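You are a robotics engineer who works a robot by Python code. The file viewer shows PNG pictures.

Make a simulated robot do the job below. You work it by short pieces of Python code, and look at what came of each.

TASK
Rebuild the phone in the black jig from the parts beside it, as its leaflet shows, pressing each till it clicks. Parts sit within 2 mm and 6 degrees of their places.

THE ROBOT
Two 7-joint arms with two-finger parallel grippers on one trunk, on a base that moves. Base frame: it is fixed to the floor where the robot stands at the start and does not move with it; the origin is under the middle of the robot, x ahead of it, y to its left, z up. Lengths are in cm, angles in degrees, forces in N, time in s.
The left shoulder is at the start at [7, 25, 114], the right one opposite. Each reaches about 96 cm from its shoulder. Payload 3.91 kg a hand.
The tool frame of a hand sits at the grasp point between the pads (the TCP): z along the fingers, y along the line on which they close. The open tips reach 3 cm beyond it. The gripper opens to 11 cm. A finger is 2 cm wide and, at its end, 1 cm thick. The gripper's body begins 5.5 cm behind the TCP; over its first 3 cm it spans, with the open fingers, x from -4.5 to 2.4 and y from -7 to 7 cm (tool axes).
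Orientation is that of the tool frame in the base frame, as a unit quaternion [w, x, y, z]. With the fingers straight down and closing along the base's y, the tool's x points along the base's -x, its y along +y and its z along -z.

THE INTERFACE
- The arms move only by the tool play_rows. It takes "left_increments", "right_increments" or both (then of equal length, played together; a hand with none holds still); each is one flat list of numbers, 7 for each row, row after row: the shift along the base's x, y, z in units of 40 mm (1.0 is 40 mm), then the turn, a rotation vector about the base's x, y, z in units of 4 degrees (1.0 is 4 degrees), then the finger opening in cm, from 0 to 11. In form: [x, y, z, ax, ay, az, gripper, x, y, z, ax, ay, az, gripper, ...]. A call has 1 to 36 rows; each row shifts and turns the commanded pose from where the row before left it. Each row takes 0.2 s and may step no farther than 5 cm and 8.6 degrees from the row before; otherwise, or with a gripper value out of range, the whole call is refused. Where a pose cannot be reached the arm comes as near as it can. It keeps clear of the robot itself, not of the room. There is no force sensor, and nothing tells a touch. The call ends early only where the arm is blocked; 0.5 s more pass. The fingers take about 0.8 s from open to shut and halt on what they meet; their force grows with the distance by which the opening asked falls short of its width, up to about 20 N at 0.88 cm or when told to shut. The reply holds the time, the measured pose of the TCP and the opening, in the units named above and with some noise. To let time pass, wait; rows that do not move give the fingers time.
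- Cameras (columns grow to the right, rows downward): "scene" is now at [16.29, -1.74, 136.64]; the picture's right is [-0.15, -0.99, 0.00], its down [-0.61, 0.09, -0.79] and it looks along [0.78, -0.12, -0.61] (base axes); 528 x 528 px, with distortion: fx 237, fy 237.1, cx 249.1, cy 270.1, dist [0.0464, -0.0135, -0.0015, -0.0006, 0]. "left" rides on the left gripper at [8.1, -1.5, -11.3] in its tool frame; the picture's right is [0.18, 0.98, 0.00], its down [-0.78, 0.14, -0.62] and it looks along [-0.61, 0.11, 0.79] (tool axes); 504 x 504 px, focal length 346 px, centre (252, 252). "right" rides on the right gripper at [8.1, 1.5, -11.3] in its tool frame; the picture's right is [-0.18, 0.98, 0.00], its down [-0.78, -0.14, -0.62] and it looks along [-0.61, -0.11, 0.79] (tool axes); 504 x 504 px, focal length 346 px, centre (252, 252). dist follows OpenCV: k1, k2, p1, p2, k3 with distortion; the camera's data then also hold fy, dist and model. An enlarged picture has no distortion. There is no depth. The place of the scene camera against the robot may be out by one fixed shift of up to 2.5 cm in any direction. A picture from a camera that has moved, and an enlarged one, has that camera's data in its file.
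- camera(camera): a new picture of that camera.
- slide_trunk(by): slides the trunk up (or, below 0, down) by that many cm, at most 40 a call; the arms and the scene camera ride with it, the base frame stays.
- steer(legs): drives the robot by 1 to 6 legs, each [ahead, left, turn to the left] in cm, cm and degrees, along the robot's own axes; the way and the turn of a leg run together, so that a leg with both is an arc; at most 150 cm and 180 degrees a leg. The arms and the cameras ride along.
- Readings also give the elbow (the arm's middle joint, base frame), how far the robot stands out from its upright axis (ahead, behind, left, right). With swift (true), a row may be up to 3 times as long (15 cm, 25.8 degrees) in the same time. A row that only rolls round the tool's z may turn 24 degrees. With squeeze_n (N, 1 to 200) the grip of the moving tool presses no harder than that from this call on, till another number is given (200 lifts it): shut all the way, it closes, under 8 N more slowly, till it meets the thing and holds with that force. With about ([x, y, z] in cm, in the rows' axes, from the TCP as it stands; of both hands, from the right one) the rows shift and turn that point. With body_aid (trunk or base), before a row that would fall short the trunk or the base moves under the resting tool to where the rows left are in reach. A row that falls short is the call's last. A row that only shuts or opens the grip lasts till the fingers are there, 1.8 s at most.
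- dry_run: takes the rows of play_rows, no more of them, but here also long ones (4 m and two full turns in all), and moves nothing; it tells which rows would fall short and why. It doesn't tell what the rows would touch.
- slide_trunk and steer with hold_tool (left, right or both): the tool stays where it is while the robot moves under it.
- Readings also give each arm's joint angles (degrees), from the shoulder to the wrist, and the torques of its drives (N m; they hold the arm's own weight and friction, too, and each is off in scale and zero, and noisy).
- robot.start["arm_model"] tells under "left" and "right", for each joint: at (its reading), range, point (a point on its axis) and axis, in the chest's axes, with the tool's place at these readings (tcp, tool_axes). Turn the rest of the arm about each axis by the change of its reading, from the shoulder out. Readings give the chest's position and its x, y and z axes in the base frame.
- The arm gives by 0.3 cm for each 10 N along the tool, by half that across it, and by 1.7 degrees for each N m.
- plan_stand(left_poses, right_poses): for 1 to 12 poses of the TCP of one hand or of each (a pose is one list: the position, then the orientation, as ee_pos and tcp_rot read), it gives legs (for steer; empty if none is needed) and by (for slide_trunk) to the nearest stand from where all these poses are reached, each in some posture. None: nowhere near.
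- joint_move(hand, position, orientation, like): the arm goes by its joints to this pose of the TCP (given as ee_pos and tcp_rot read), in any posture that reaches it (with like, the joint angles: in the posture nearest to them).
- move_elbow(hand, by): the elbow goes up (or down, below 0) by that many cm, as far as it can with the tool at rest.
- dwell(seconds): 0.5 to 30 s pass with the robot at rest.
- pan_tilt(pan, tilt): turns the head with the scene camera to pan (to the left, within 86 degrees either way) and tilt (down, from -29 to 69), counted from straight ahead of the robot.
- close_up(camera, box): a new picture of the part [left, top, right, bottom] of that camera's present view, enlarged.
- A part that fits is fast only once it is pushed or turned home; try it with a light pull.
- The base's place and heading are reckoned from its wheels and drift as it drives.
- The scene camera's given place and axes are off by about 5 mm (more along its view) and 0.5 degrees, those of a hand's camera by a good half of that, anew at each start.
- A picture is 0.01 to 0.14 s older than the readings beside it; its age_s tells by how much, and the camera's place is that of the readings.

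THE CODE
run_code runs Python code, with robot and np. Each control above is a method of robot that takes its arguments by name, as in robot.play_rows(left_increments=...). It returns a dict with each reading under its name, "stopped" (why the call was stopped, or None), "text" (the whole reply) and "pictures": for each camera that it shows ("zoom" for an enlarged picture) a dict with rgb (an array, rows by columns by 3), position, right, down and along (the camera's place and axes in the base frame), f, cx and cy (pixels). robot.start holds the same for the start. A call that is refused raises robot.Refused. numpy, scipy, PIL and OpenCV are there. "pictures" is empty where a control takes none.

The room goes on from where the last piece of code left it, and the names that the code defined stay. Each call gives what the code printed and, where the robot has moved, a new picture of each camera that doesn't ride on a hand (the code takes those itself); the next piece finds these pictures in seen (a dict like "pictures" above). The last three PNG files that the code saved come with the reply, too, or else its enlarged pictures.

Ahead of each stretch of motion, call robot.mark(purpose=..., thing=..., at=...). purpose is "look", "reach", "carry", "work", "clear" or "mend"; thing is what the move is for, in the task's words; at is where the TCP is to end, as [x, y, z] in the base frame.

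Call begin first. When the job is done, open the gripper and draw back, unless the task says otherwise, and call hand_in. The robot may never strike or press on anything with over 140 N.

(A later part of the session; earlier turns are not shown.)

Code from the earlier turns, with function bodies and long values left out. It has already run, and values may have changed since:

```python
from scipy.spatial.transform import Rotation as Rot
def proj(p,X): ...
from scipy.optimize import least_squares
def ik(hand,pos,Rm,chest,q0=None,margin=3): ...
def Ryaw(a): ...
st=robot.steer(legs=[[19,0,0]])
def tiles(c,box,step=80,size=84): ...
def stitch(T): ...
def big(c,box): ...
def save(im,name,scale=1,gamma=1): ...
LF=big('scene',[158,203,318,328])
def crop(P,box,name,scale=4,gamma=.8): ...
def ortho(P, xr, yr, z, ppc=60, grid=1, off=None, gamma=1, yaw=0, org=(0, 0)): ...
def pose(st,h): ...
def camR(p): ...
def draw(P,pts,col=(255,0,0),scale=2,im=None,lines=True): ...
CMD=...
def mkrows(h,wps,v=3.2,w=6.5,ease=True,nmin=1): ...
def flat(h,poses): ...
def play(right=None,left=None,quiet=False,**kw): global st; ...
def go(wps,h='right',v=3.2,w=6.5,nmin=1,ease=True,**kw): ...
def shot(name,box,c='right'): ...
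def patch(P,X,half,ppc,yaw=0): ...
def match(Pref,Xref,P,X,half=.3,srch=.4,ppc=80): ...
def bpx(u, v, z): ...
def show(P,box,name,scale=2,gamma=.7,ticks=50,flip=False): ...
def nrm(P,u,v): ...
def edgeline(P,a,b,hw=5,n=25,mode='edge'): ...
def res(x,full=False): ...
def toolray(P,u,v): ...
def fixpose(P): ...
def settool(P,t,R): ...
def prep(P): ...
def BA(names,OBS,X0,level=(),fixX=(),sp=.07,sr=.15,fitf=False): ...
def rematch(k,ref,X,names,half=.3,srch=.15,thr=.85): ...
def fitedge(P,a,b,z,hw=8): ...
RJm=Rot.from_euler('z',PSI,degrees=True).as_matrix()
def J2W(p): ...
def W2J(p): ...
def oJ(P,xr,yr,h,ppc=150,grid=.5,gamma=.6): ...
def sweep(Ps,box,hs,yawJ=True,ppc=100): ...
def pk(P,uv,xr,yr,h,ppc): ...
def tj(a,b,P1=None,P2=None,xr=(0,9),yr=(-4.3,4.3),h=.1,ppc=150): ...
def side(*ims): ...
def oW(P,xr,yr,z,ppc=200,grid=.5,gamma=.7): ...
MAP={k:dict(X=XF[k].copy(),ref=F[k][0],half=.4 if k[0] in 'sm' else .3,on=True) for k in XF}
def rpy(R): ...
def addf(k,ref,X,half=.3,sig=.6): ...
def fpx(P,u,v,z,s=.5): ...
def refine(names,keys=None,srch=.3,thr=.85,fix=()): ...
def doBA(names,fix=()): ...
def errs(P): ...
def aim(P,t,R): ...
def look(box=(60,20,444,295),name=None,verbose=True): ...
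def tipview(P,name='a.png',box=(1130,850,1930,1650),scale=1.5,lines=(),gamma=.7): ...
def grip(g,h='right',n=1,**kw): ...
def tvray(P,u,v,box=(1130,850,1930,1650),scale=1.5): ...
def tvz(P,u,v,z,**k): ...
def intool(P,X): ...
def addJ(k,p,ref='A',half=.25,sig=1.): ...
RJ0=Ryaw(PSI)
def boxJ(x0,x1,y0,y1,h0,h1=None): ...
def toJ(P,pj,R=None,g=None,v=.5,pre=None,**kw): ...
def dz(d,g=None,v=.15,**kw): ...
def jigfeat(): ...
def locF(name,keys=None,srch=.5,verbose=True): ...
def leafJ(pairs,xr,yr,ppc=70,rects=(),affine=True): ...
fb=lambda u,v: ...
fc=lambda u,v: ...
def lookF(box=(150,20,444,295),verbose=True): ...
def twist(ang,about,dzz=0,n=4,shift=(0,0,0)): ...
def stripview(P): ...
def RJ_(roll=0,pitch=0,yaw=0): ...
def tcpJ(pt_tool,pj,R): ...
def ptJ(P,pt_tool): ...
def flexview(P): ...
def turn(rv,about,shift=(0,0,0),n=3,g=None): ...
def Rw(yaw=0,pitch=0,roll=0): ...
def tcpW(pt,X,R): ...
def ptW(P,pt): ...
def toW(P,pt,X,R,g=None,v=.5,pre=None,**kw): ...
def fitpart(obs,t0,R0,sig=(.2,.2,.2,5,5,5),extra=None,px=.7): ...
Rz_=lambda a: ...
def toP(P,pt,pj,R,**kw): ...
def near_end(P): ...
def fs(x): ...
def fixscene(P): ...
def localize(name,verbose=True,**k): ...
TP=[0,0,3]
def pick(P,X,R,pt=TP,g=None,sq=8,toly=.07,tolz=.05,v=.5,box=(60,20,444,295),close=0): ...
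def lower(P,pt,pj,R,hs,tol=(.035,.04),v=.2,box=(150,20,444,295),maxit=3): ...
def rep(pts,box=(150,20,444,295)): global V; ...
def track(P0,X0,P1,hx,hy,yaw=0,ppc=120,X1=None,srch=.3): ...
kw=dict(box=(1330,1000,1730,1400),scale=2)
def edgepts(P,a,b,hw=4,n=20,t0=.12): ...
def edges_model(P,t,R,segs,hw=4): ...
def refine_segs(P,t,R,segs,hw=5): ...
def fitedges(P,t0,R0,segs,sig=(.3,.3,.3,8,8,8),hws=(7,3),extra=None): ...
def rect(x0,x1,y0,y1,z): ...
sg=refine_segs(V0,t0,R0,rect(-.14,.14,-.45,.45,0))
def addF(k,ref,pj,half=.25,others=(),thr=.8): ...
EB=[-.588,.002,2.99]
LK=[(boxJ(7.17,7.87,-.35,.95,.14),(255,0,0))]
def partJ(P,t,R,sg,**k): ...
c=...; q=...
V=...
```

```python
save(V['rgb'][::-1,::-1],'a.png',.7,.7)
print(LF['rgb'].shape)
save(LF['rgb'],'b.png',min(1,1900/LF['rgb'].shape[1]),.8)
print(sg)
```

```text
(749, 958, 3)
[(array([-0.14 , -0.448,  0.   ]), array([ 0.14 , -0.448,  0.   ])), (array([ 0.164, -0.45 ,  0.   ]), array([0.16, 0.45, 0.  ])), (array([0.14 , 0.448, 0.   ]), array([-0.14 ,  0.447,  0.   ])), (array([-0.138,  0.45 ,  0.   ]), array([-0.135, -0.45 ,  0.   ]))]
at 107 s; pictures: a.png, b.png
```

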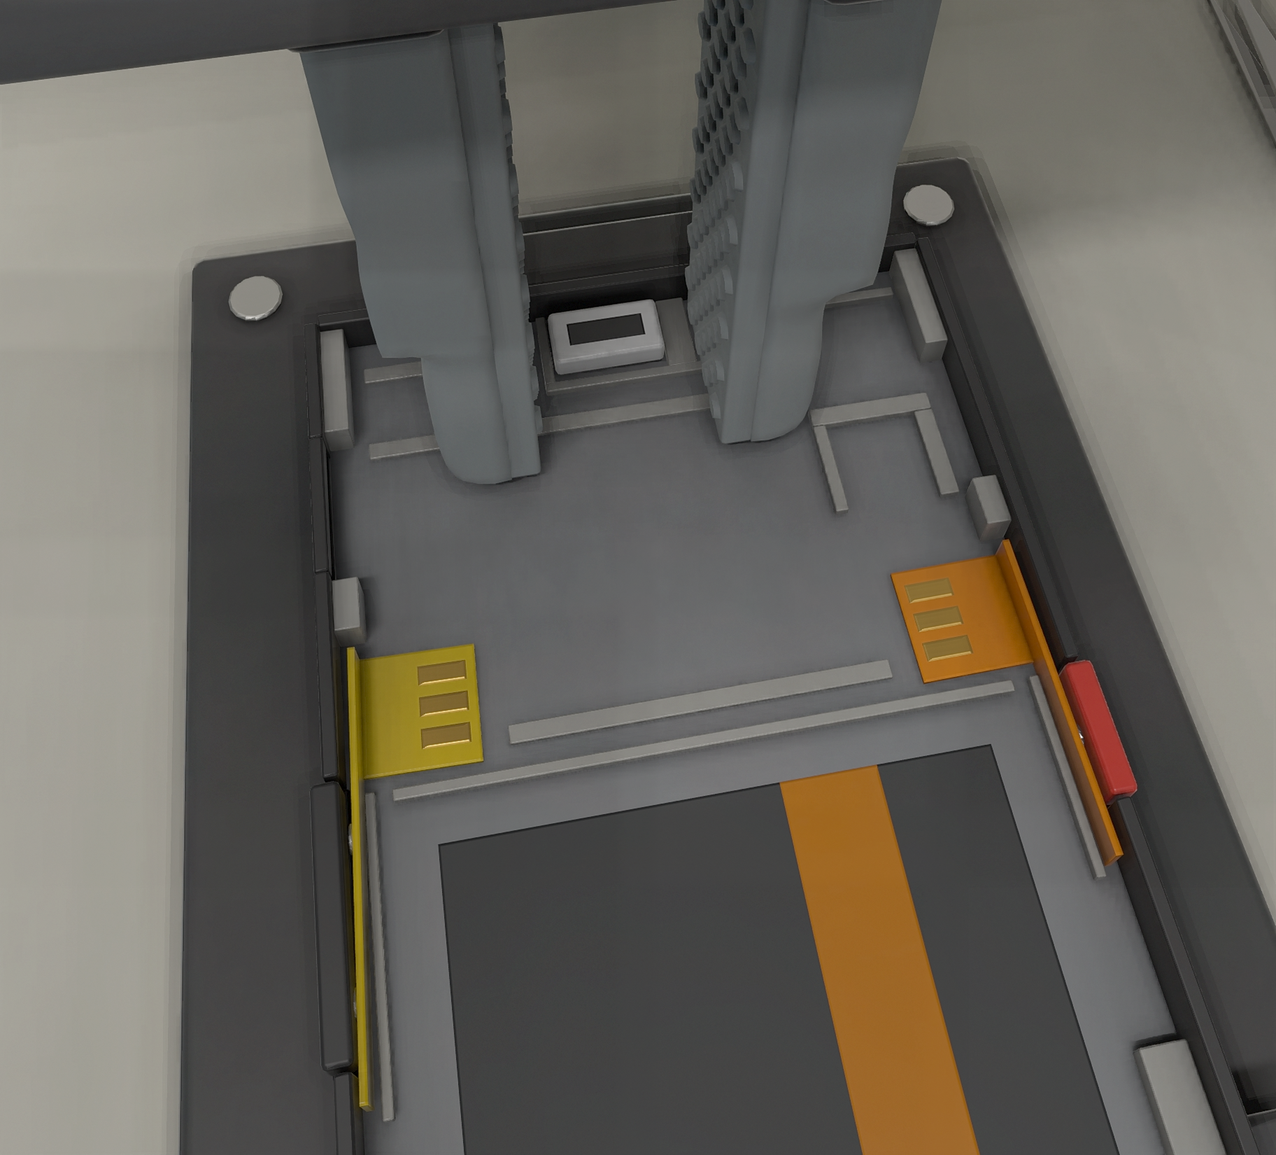

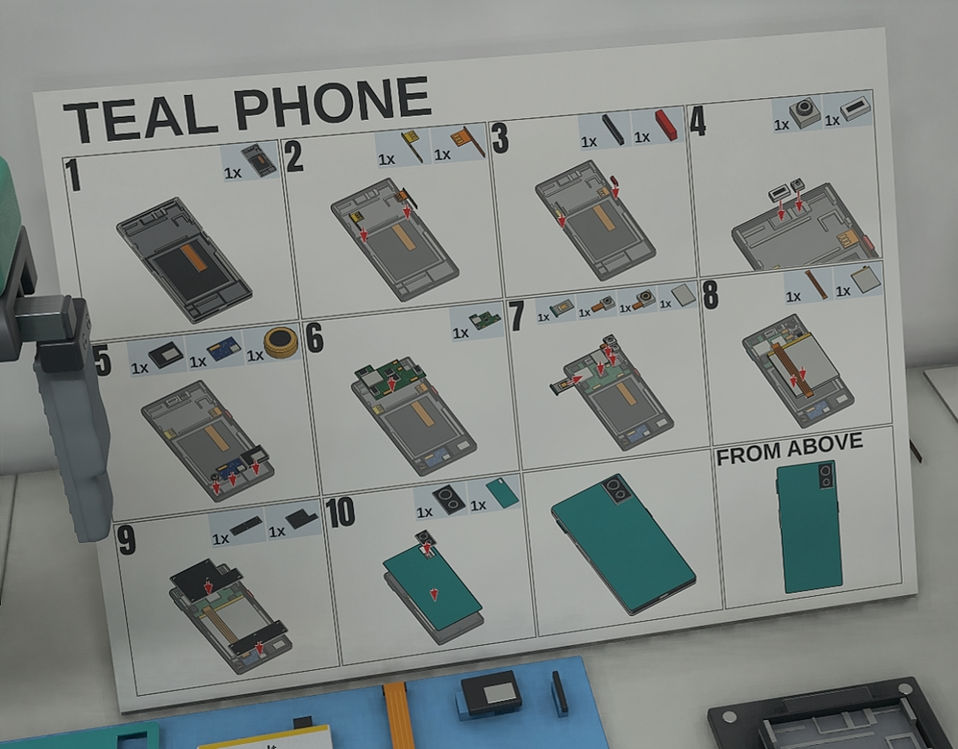

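```python
robot.mark(purpose='work',thing='earpiece',at=J2W([6.95,.3,3.45]).round(2).tolist())
p0=CMD['right'][0].copy()
go([(p0+[0,0,.6],None,None)],v=.4,quiet=True)
grip(0,squeeze_n=10,quiet=True)
V=lookF(verbose=False); e0=(V['T'][0]-V['cmd'][0])[2]; print(ptJ(V,TP),rpy(RJm.T@V['T'][1]),e0)
tipview(V,'a.png')
```

```text
[6.899 0.302 0.876] [-0.58  0.14  0.09] -0.02927857683071977
at 109 s; pictures: scene, a.png
```

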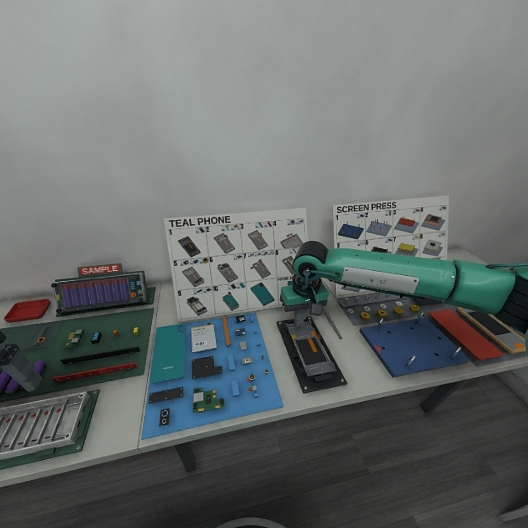

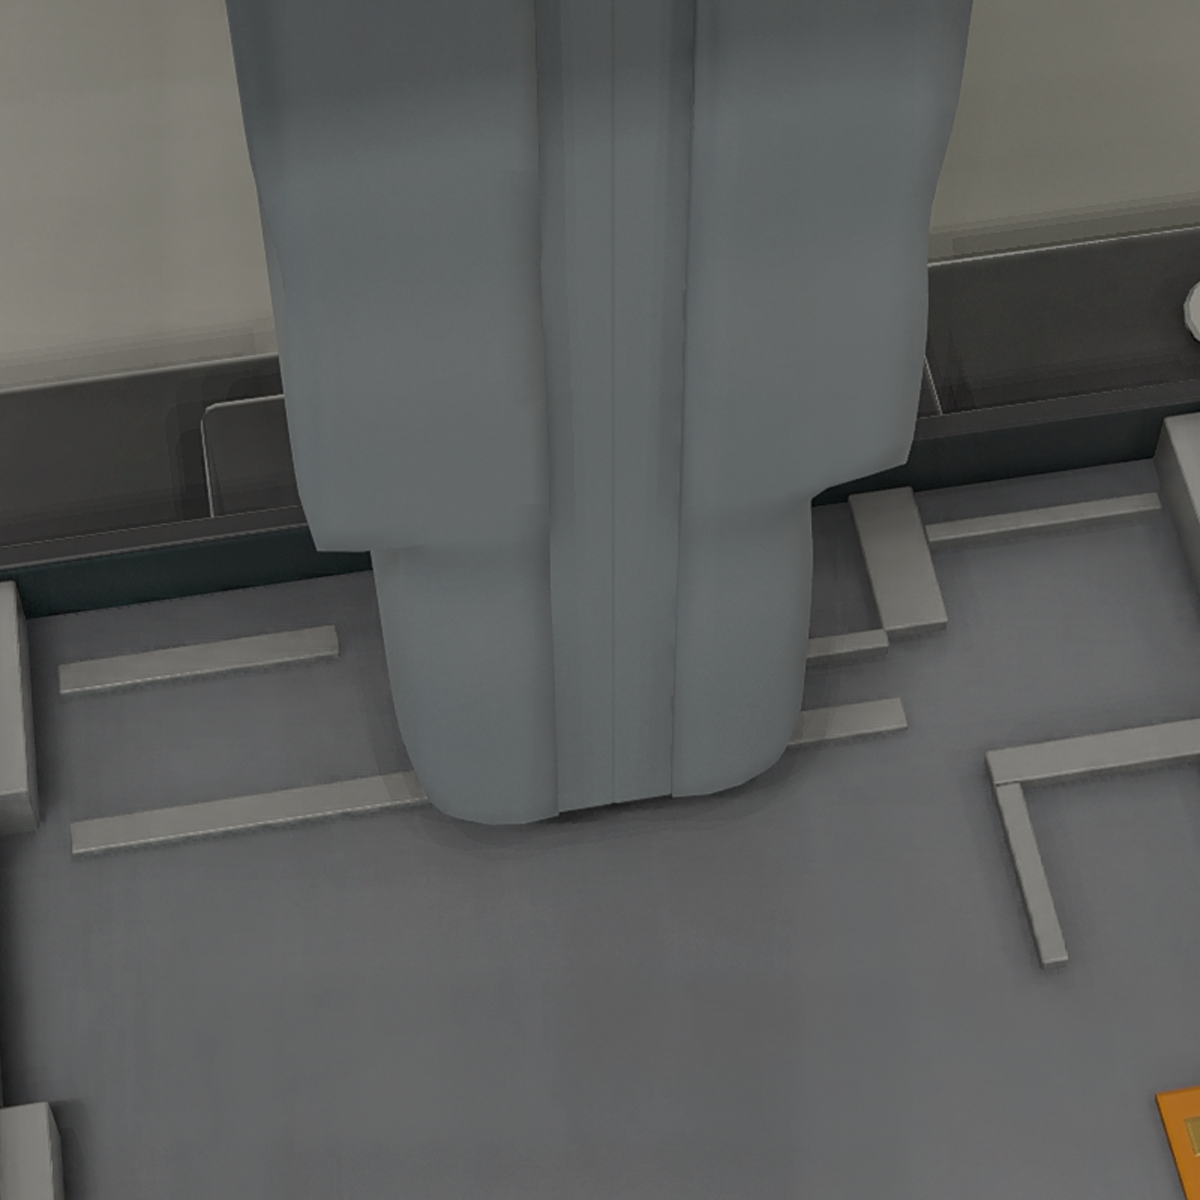

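```python
dz(-(0.876-.593)-.5,v=.25,quiet=True); rep([TP,[-.6,0,3]]); tipview(V,'a.png')
```

```text
110.6 F 11.5 [6.97  0.277 0.438] [7.57  0.278 0.439] [-0.6  -0.07  0.09] [16.88, 2.16, 7.6, 1.09, -0.14, -0.27, 0.01]
at 111 s; pictures: scene, a.png
```

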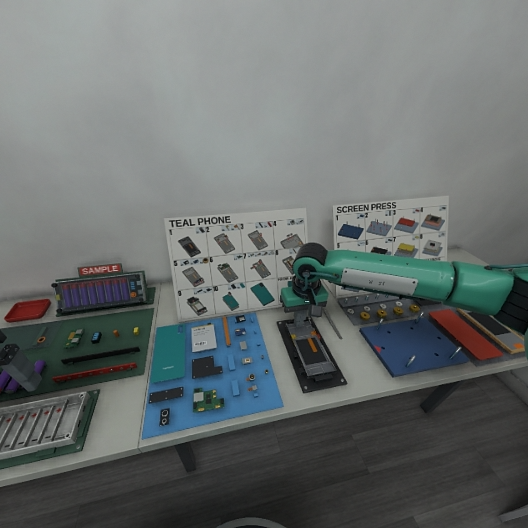

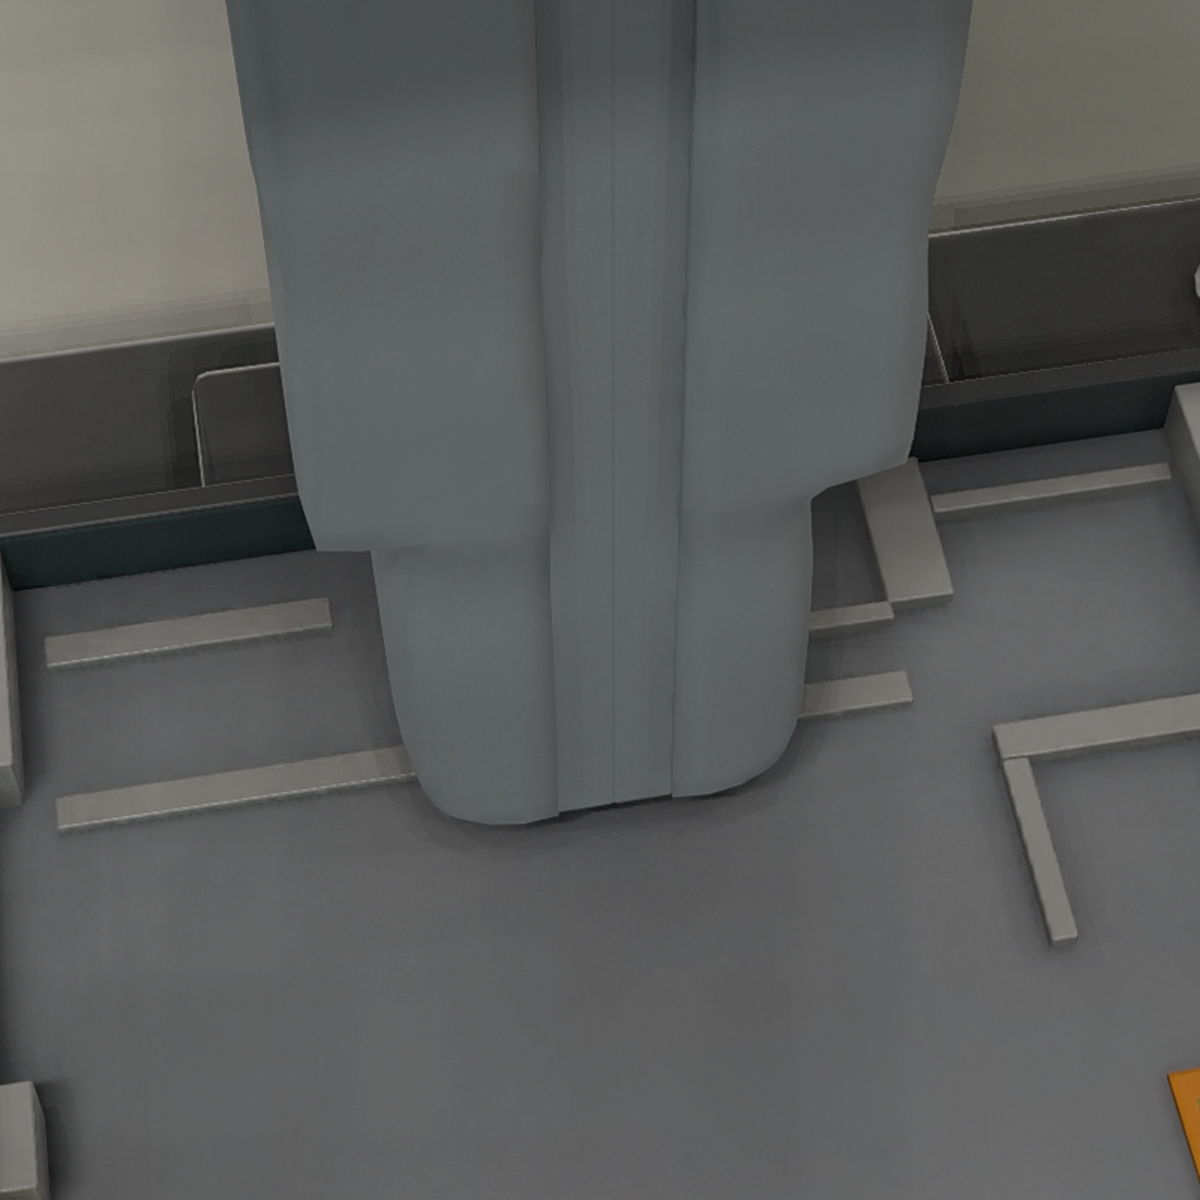

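```python
FE=[-.6,0,3]
Xc=np.array([68.075,-9.85,81.13]); Rc=Rw(2.6)
robot.mark(purpose='reach',thing='front camera',at=tcpW(FE,Xc,Rc).round(2).tolist())
p0=CMD['right'][0].copy()
pe=tcpW(FE,Xc+[0,0,1.2],Rc)-np.array([-.12,.1,0])
go([(p0+[0,0,1.8],None,None),(p0+[-1.5,2,2.6],None,.6),(pe+[1,-1.5,1.8],Rc,1.7),(pe,Rc,1.7)])
V=look((60,20,444,295)); print(ptW(V,FE))
save(side(oW(V,(67,69.2),(-11,-8.7),81.18,300,.25),tipview(V,None,scale=.85)),'a.png')
```

```text
right t 112.6 cmd [67.596 -9.977 85.33 ] err [-0.246  0.137 -0.14 ] rot [ 0.   -0.11 -0.31] w 1.64
v80 n 8 res med 0.2 {} d prior [ 0.01 -0.03  0.04  0.02  0.02  0.09] 
  T [67.399 -9.884 85.26 ] rpy [ 0.01 -0.09  2.41] | T-cmd [-0.197  0.093 -0.07 ] [ 0.01 -0.09 -0.19]
[68.003 -9.858 82.261]
at 113 s; pictures: scene, a.png
```

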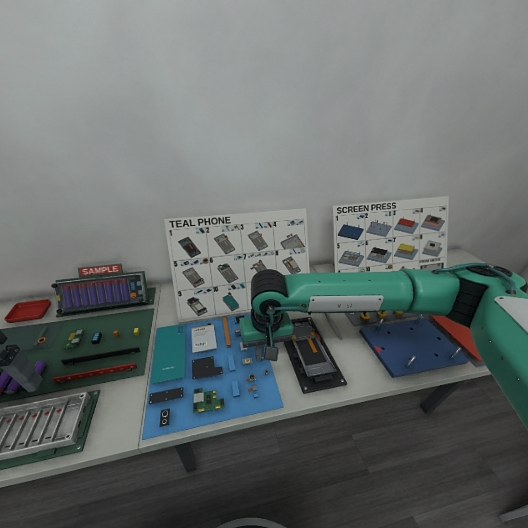

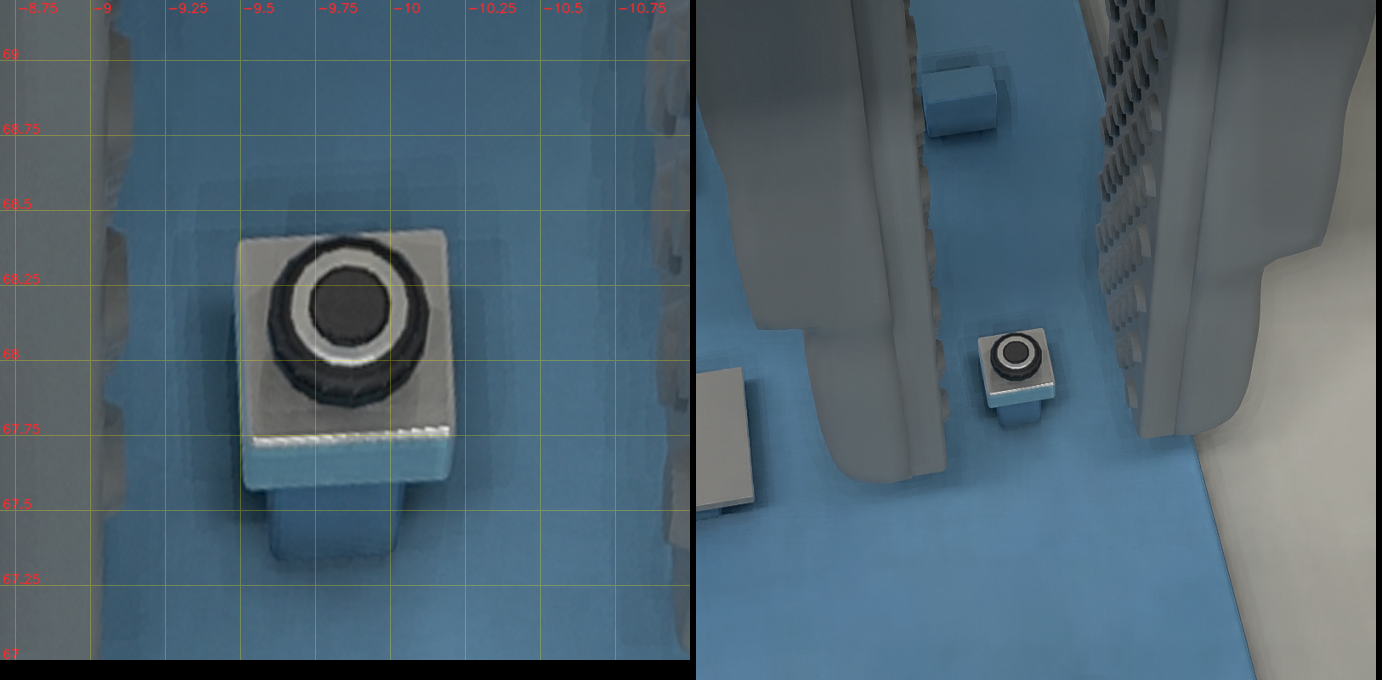

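```python
Rp=Rz_(2.6); tc=np.array([68.075,-9.85,81.18])
s0=[((.345,-.3,0),(.345,-.15,0)),((.345,.15,0),(.345,.3,0)),((-.3,.345,0),(.3,.345,0)),((-.3,-.345,0),(.3,-.345,0)),((-.345,-.3,0),(-.345,.3,0))]
sgc=refine_segs(V,tc,Rp,s0,hw=5); print(np.array(sgc).round(3).tolist())
Vc=V
MAP['fcam']['on']=False
Xc[2]=81.16
V0,V1=pick(V,Xc,Rc,pt=FE,sq=10,v=.4)
print(st['right_width'])
save(side(tipview(V0,None,scale=1),tipview(V1,None,scale=1)),'a.png')
```

```text
[[[0.362, -0.3, 0.0], [0.311, -0.15, 0.0]], [[0.342, 0.15, 0.0], [0.343, 0.3, 0.0]], [[-0.3, 0.364, 0.0], [0.3, 0.359, 0.0]], [[-0.3, -0.356, 0.0], [0.3, -0.352, 0.0]], [[-0.315, -0.3, 0.0], [-0.323, 0.3, 0.0]]]
right t 113.9 cmd [67.672 -9.971 84.23 ] err [-0.072  0.261 -0.12 ] rot [-0.1  -0.21  0.07] w 1.64
at [68.21  -9.789 81.186] off [0.138 0.055 0.026] [-0.08 -0.1   2.92]
right t 114.9 cmd [67.672 -9.971 84.23 ] err [-0.122  0.241 -0.09 ] rot [-0.1  -0.09  0.07] w 0.62
v82 n 5 res med 0.1 {} d prior [-0.07 -0.01  0.01 -0.02  0.01  0.05] 
  T [67.553 -9.831 84.211] rpy [-0.17  0.04  2.89] | T-cmd [-0.119  0.139 -0.019] [-0.16 -0.06  0.1 ]
closed [68.151 -9.81  81.21 ]
0.62
at 115 s; pictures: scene, a.png
```

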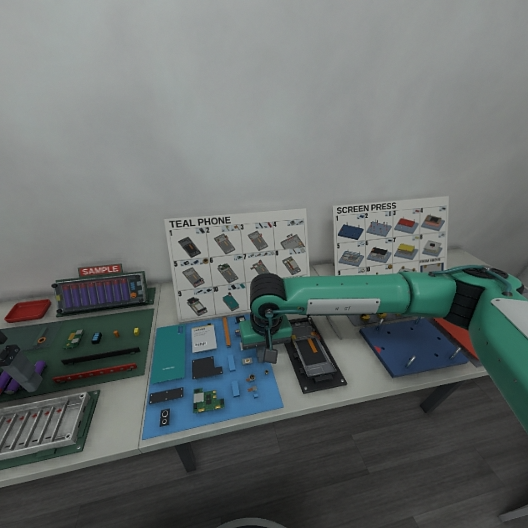

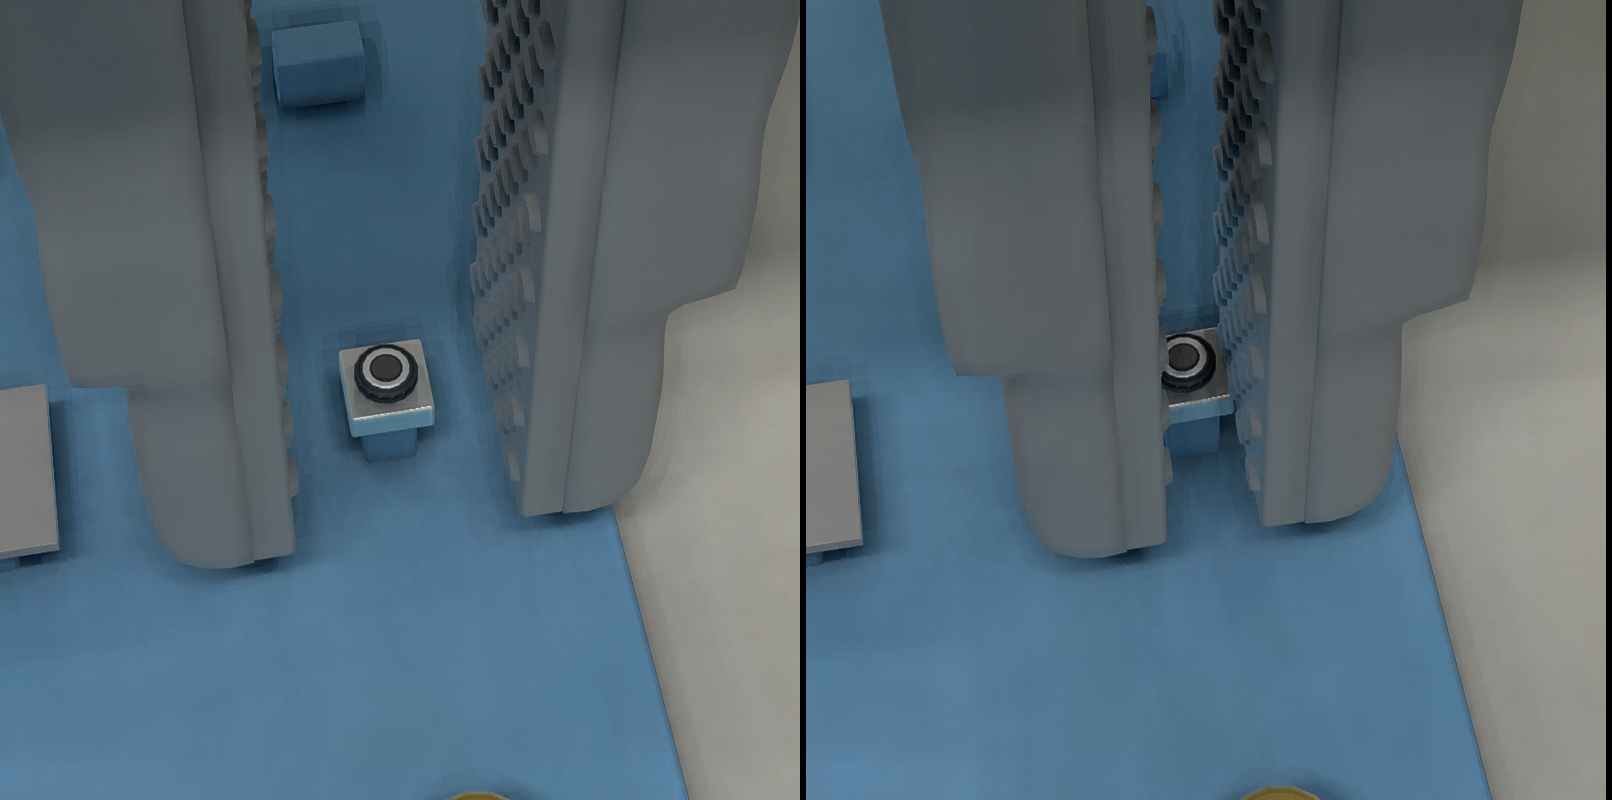

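```python
save(side(oW(V0,(67.1,68.9),(-10.6,-9.1),81.18,450,.25),oW(V1,(67.1,68.9),(-10.6,-9.1),81.18,450,.25)),'a.png')
def circ(r,z,a0=0,a1=360,n=8,c=(0,0)):
    a=np.radians(np.linspace(a0,a1,n+1)); P_=[(c[0]+r*np.cos(t),c[1]+r*np.sin(t),z) for t in a]; return list(zip(P_[:-1],P_[1:]))
def fitcirc(P,X,r,a0=0,a1=360,hw=.035,sign=0,n=72):
    """edge points of a level circle about X; returns centre and radius on that level"""
    from scipy.ndimage import map_coordinates, gaussian_filter
    X=np.array(X,float); uv0=proj(P,X); m=int(r*200+60); l,t=int(uv0[0])-m,int(uv0[1])-m
    G=gaussian_filter(P['rgb'][t:t+2*m,l:l+2*m].astype(float).mean(2)**.7,.7)
    for it in range(3):
        pts=[]
        for a in np.radians(np.linspace(a0,a1,n,endpoint=False)):
            rs=np.linspace(r-hw,r+hw,41); Q=X+np.outer(rs,[np.cos(a),np.sin(a),0]); uv=proj(P,Q)-[l,t]-.5
            g=np.gradient(map_coordinates(G,[uv[:,1],uv[:,0]],order=3)); g=np.abs(g) if not sign else np.maximum(sign*g,0)
            w=np.maximum(g-.5*g.max(),0)+1e-9; pts.append((w@Q/w.sum())[:2])
        pts=np.array(pts); s=least_squares(lambda x:np.linalg.norm(pts-x[:2],axis=1)-x[2],[X[0],X[1],r],loss='soft_l1',f_scale=.004); X[:2]=s.x[:2]; r=s.x[2]
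    return X,r,np.abs(s.fun).mean()
for P in (Vc,V0):
    print(fitcirc(P,[68.085,-9.855,81.33],.135,sign=1),fitcirc(P,[68.085,-9.855,81.33],.19,sign=-1))
```

```text
(array([68.089, -9.856, 81.33 ]), np.float64(0.13561129544798817), np.float64(0.0011708739659478896)) (array([68.088, -9.856, 81.33 ]), np.float64(0.19337628438867663), np.float64(0.0009168241906539992))
(array([68.093, -9.855, 81.33 ]), np.float64(0.13588266454181377), np.float64(0.0009640635722596166)) (array([68.092, -9.855, 81.33 ]), np.float64(0.19353188205110664), np.float64(0.0011386129993754615))
at 115 s; pictures: a.png
```

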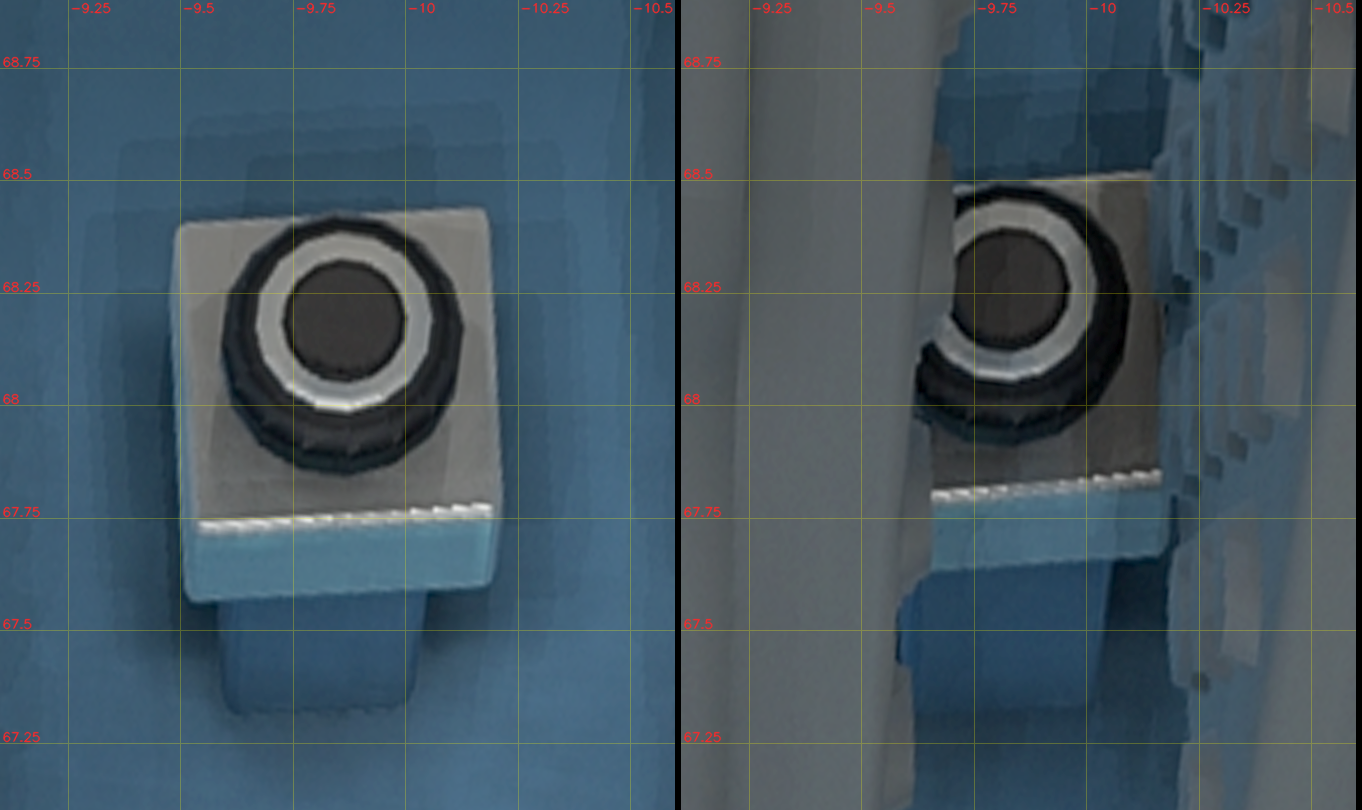

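```python
for r,sgn in((.136,1),(.1935,-1)):
    a=fitcirc(V0,[68.09,-9.855,81.33],r,a0=150,a1=400,sign=sgn); b=fitcirc(V1,[68.16,-9.83,81.33],r,a0=150,a1=400,sign=sgn)
    c=np.array(V1['position']); Xn=c+(b[0]-c)*a[1]/b[1]; print(a,b,Xn,intool(V1,Xn))
```

```text
(array([68.092, -9.854, 81.33 ]), np.float64(0.1370114624700962), np.float64(0.0014585502450025812)) (array([68.163, -9.816, 81.33 ]), np.float64(0.1372177861479068), np.float64(0.0014412041822424592)) [68.149 -9.815 81.352] [-0.598 -0.005  2.858]
(array([68.092, -9.854, 81.33 ]), np.float64(0.19412305671381838), np.float64(0.0011165166203053922)) (array([68.162, -9.815, 81.33 ]), np.float64(0.19634656220895003), np.float64(0.001868571825063185)) [68.058 -9.804 81.496] [-0.508  0.01   2.714]
at 115 s; pictures: none, as the robot has not moved
```

```python
ptc=np.array([-.55,0.0,2.78])
robot.mark(purpose='carry',thing='front camera',at=J2W(tcpJ(ptc,[7.51,-1.11,.66],RJ0)).round(2).tolist())
p0=CMD['right'][0].copy()
pe=J2W(tcpJ(ptc,[7.47,-1.11,1.5],RJ0))-np.array([-.12,.1,0])
go([(p0+[0,0,1.5],None,None),(p0+[1.5,-2,3],None,None),(pe+[-1,1,1.2],RJ0,None),(pe,RJ0,None)],quiet=True)
V=lookF(); print(ptJ(V,ptc),st['right_width'])
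t_,R_=partJ(V,J2W([7.52,.3,.32]),RJm,sg[2:],hws=(10,4))
tipview(V,'a.png',lines=[(boxJ(7.17,7.87,-1.46,-.76,0),(255,0,0))])
```

```text
v83 frame: n 16 res 0.9 J [ 6.932 -1.123  4.202] rpy [-0.27  0.08  0.02] d prior [-0.05 -0.02 -0.02 -0.15  0.05  0.05]
[ 7.478 -1.136  1.421] 0.62
edges d [ 0.005  0.001  0.003 -5.315  0.616  0.272] sd [0.148 0.016 0.261 1.96  7.966 0.75 ] res 0.75
part J [7.525 0.301 0.323] [-5.3  0.9  0.2]
at 117 s; pictures: scene, a.png
```

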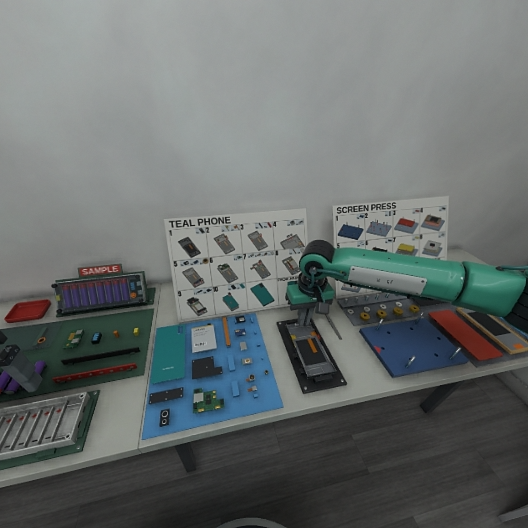

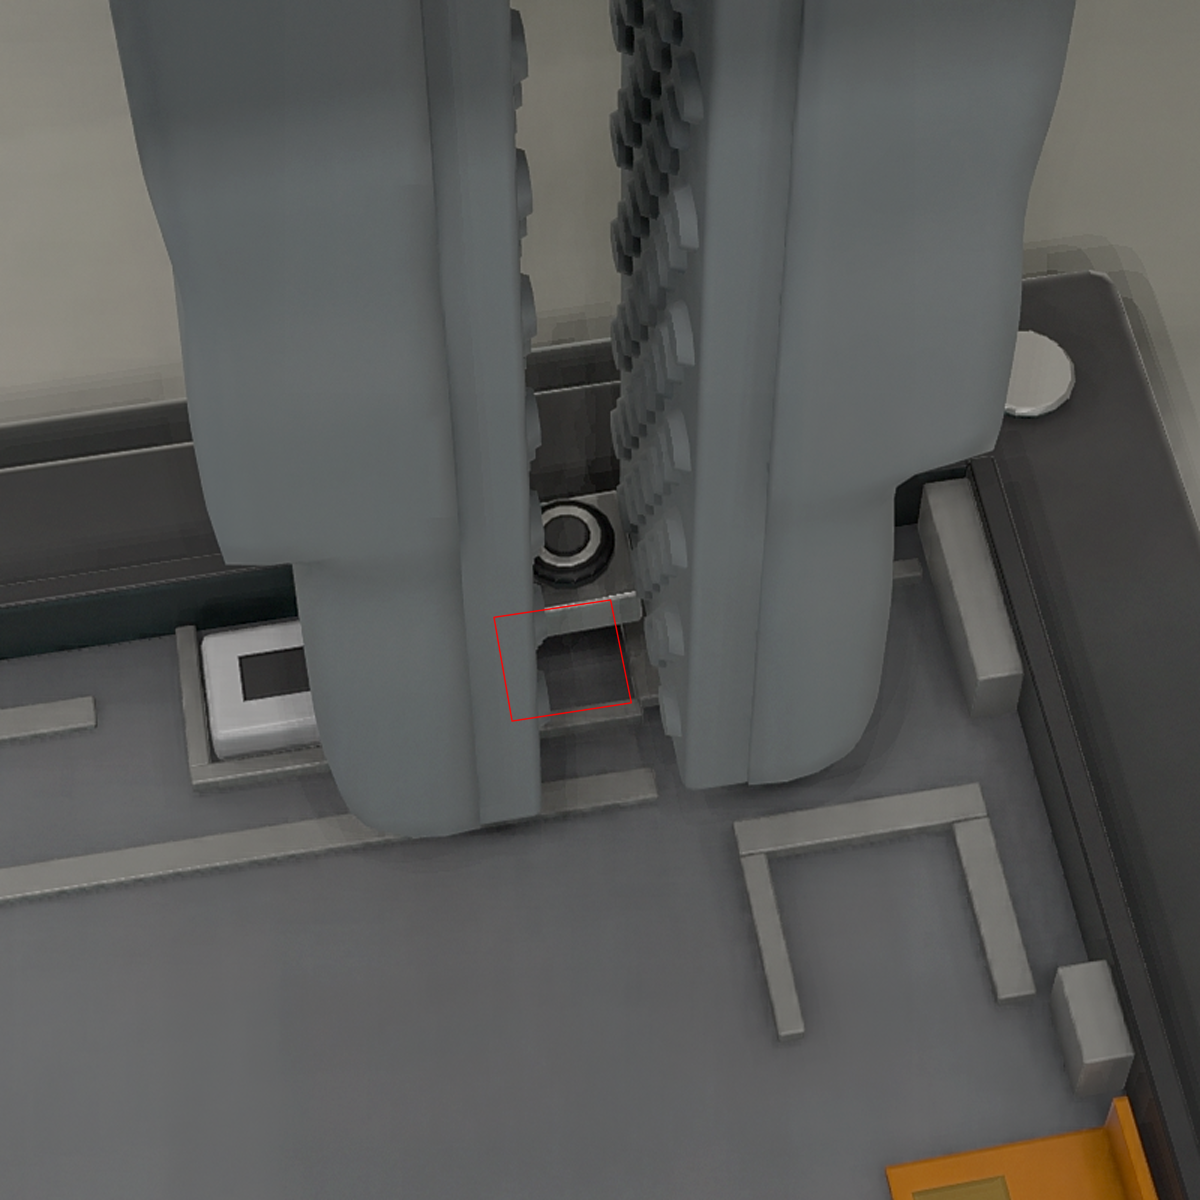

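```python
def ringin(P,pt,rs=((.136,1),(.1937,-1)),a0=160,a1=390):
    for r,sgn in rs:
        b=fitcirc(P,ptW(P,pt),r,a0=a0,a1=a1,sign=sgn); c=np.array(P['position']); Xn=c+(b[0]-c)*r/b[1]; print(intool(P,b[0]),intool(P,Xn),round(b[2],4))
ringin(V,ptc)
V,ok=lower(V,ptc,[7.52,-1.11],RJ0,[.85,.68],v=.3)
ringin(V,ptc)
tipview(V,'a.png',lines=[(boxJ(7.17,7.87,-1.46,-.76,0.125),(255,0,0))])
```

```text
[-0.55   0.003  2.78 ] [-0.506  0.009  2.71 ] 0.0018
[-0.549  0.004  2.78 ] [-0.483  0.013  2.673] 0.0017
t 117.9 h 0.85 -> [ 7.544 -1.037  0.902] [ 0.1  -0.14  0.05] ez -0.03
t 118.4 h 0.83 -> [ 7.516 -1.076  0.825] [ 0.13 -0.04  0.04] ez -0.03
t 118.8 h 0.68 -> [ 7.491 -1.12   0.739] [ 0.12 -0.05  0.03] ez 0.03
[-0.55   0.003  2.78 ] [-0.493  0.011  2.689] 0.0016
[-0.549  0.003  2.78 ] [-0.482  0.013  2.671] 0.0016
at 119 s; pictures: scene, a.png
```

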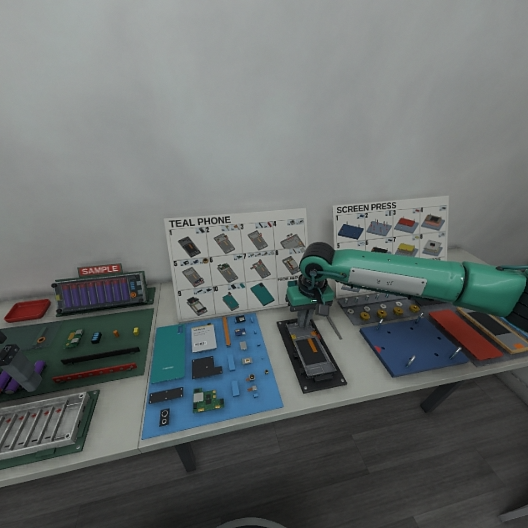

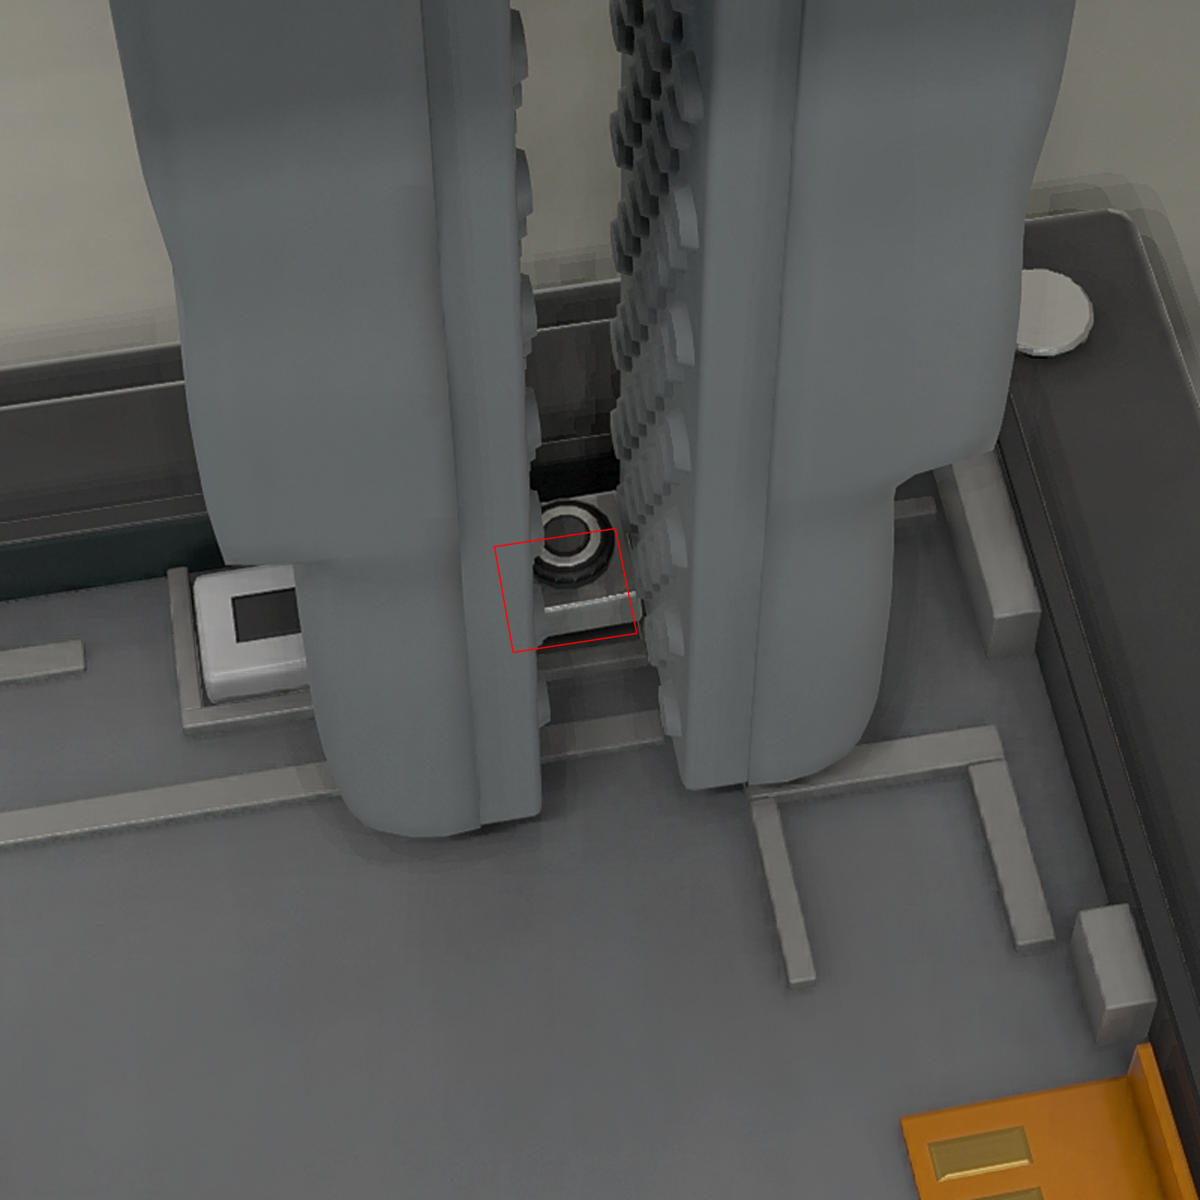

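```python
ptc=np.array([-.5,0.01,2.70])
Rr=RJ_(roll=4)
V,ok=lower(V,ptc,[7.51,-1.11],Rr,[.71],v=.2)
print(ptJ(V,[-.97,0,3]))
tipview(V,'a.png',lines=[(boxJ(7.17,7.87,-1.46,-.76,0.125),(255,0,0))])
```

```text
t 119.6 h 0.71 -> [ 7.517 -1.17   0.688] [ 3.48 -0.09 -0.33] ez 0.00
[ 7.988 -1.164  0.388]
at 120 s; pictures: scene, a.png
```

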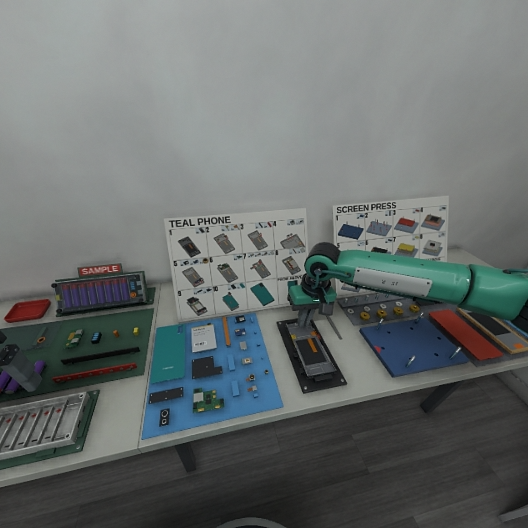

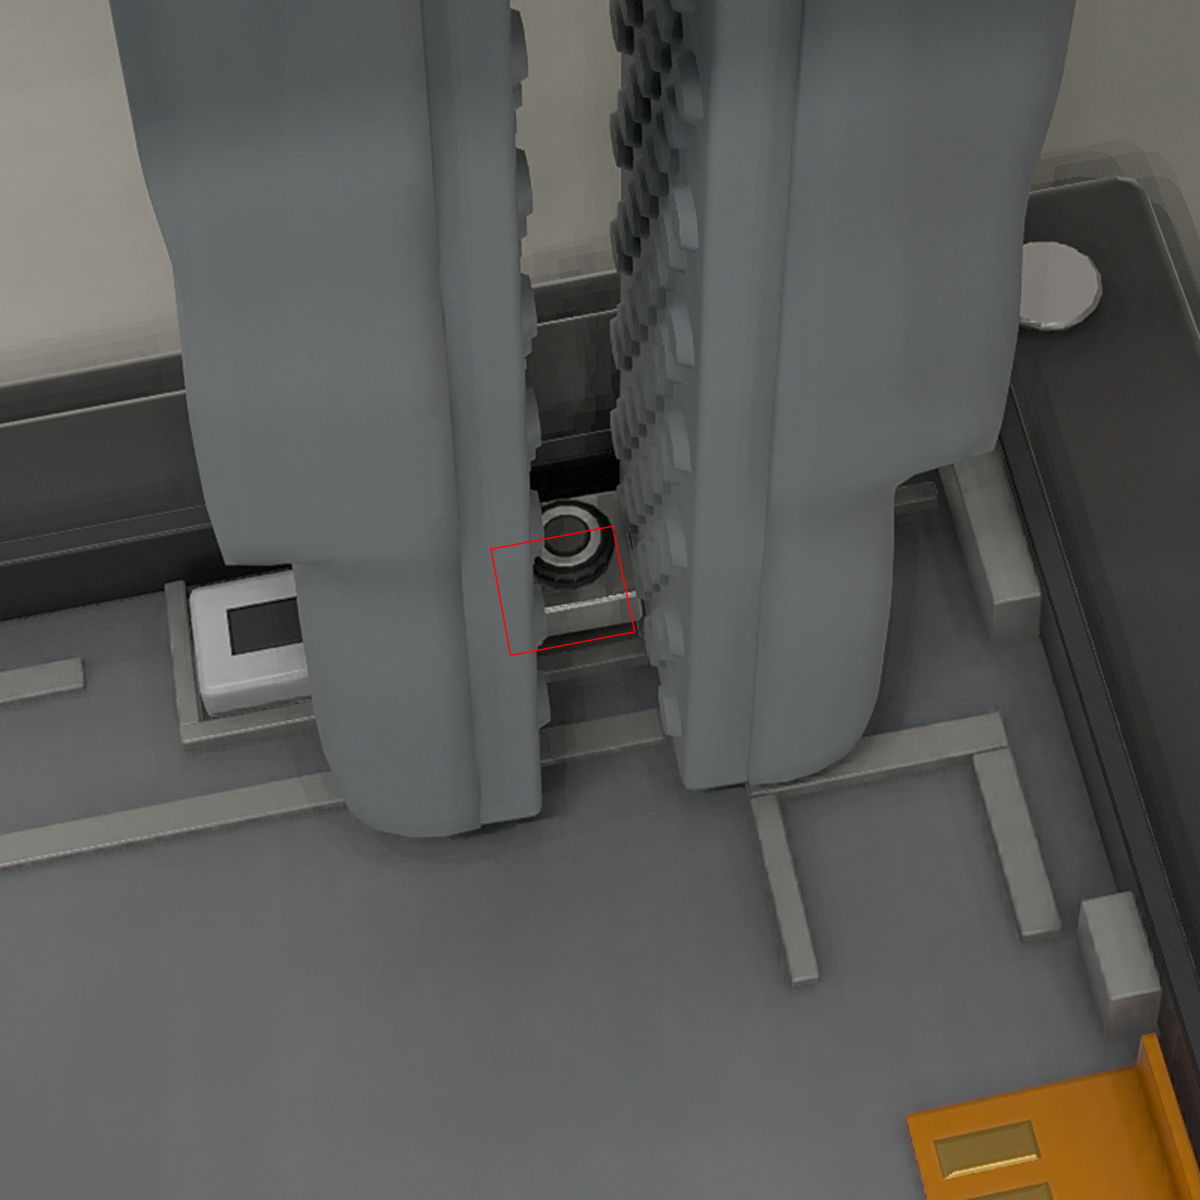

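```python
go([(CMD['right'][0]+RJm@np.array([0,.06,.01]),None,None)],quiet=True)
V=lookF(verbose=False); q=ptJ(V,ptc); print(q)
if abs(q[1]+1.11)<.045 and abs(q[0]-7.51)<.06:
    grip(1.3,squeeze_n=10); V=lookF()
tipview(V,'a.png',lines=[(boxJ(7.17,7.87,-1.46,-.76,0.125),(255,0,0))])
```

```text
[ 7.52  -1.168  0.676]
at 120 s; pictures: scene, a.png
```

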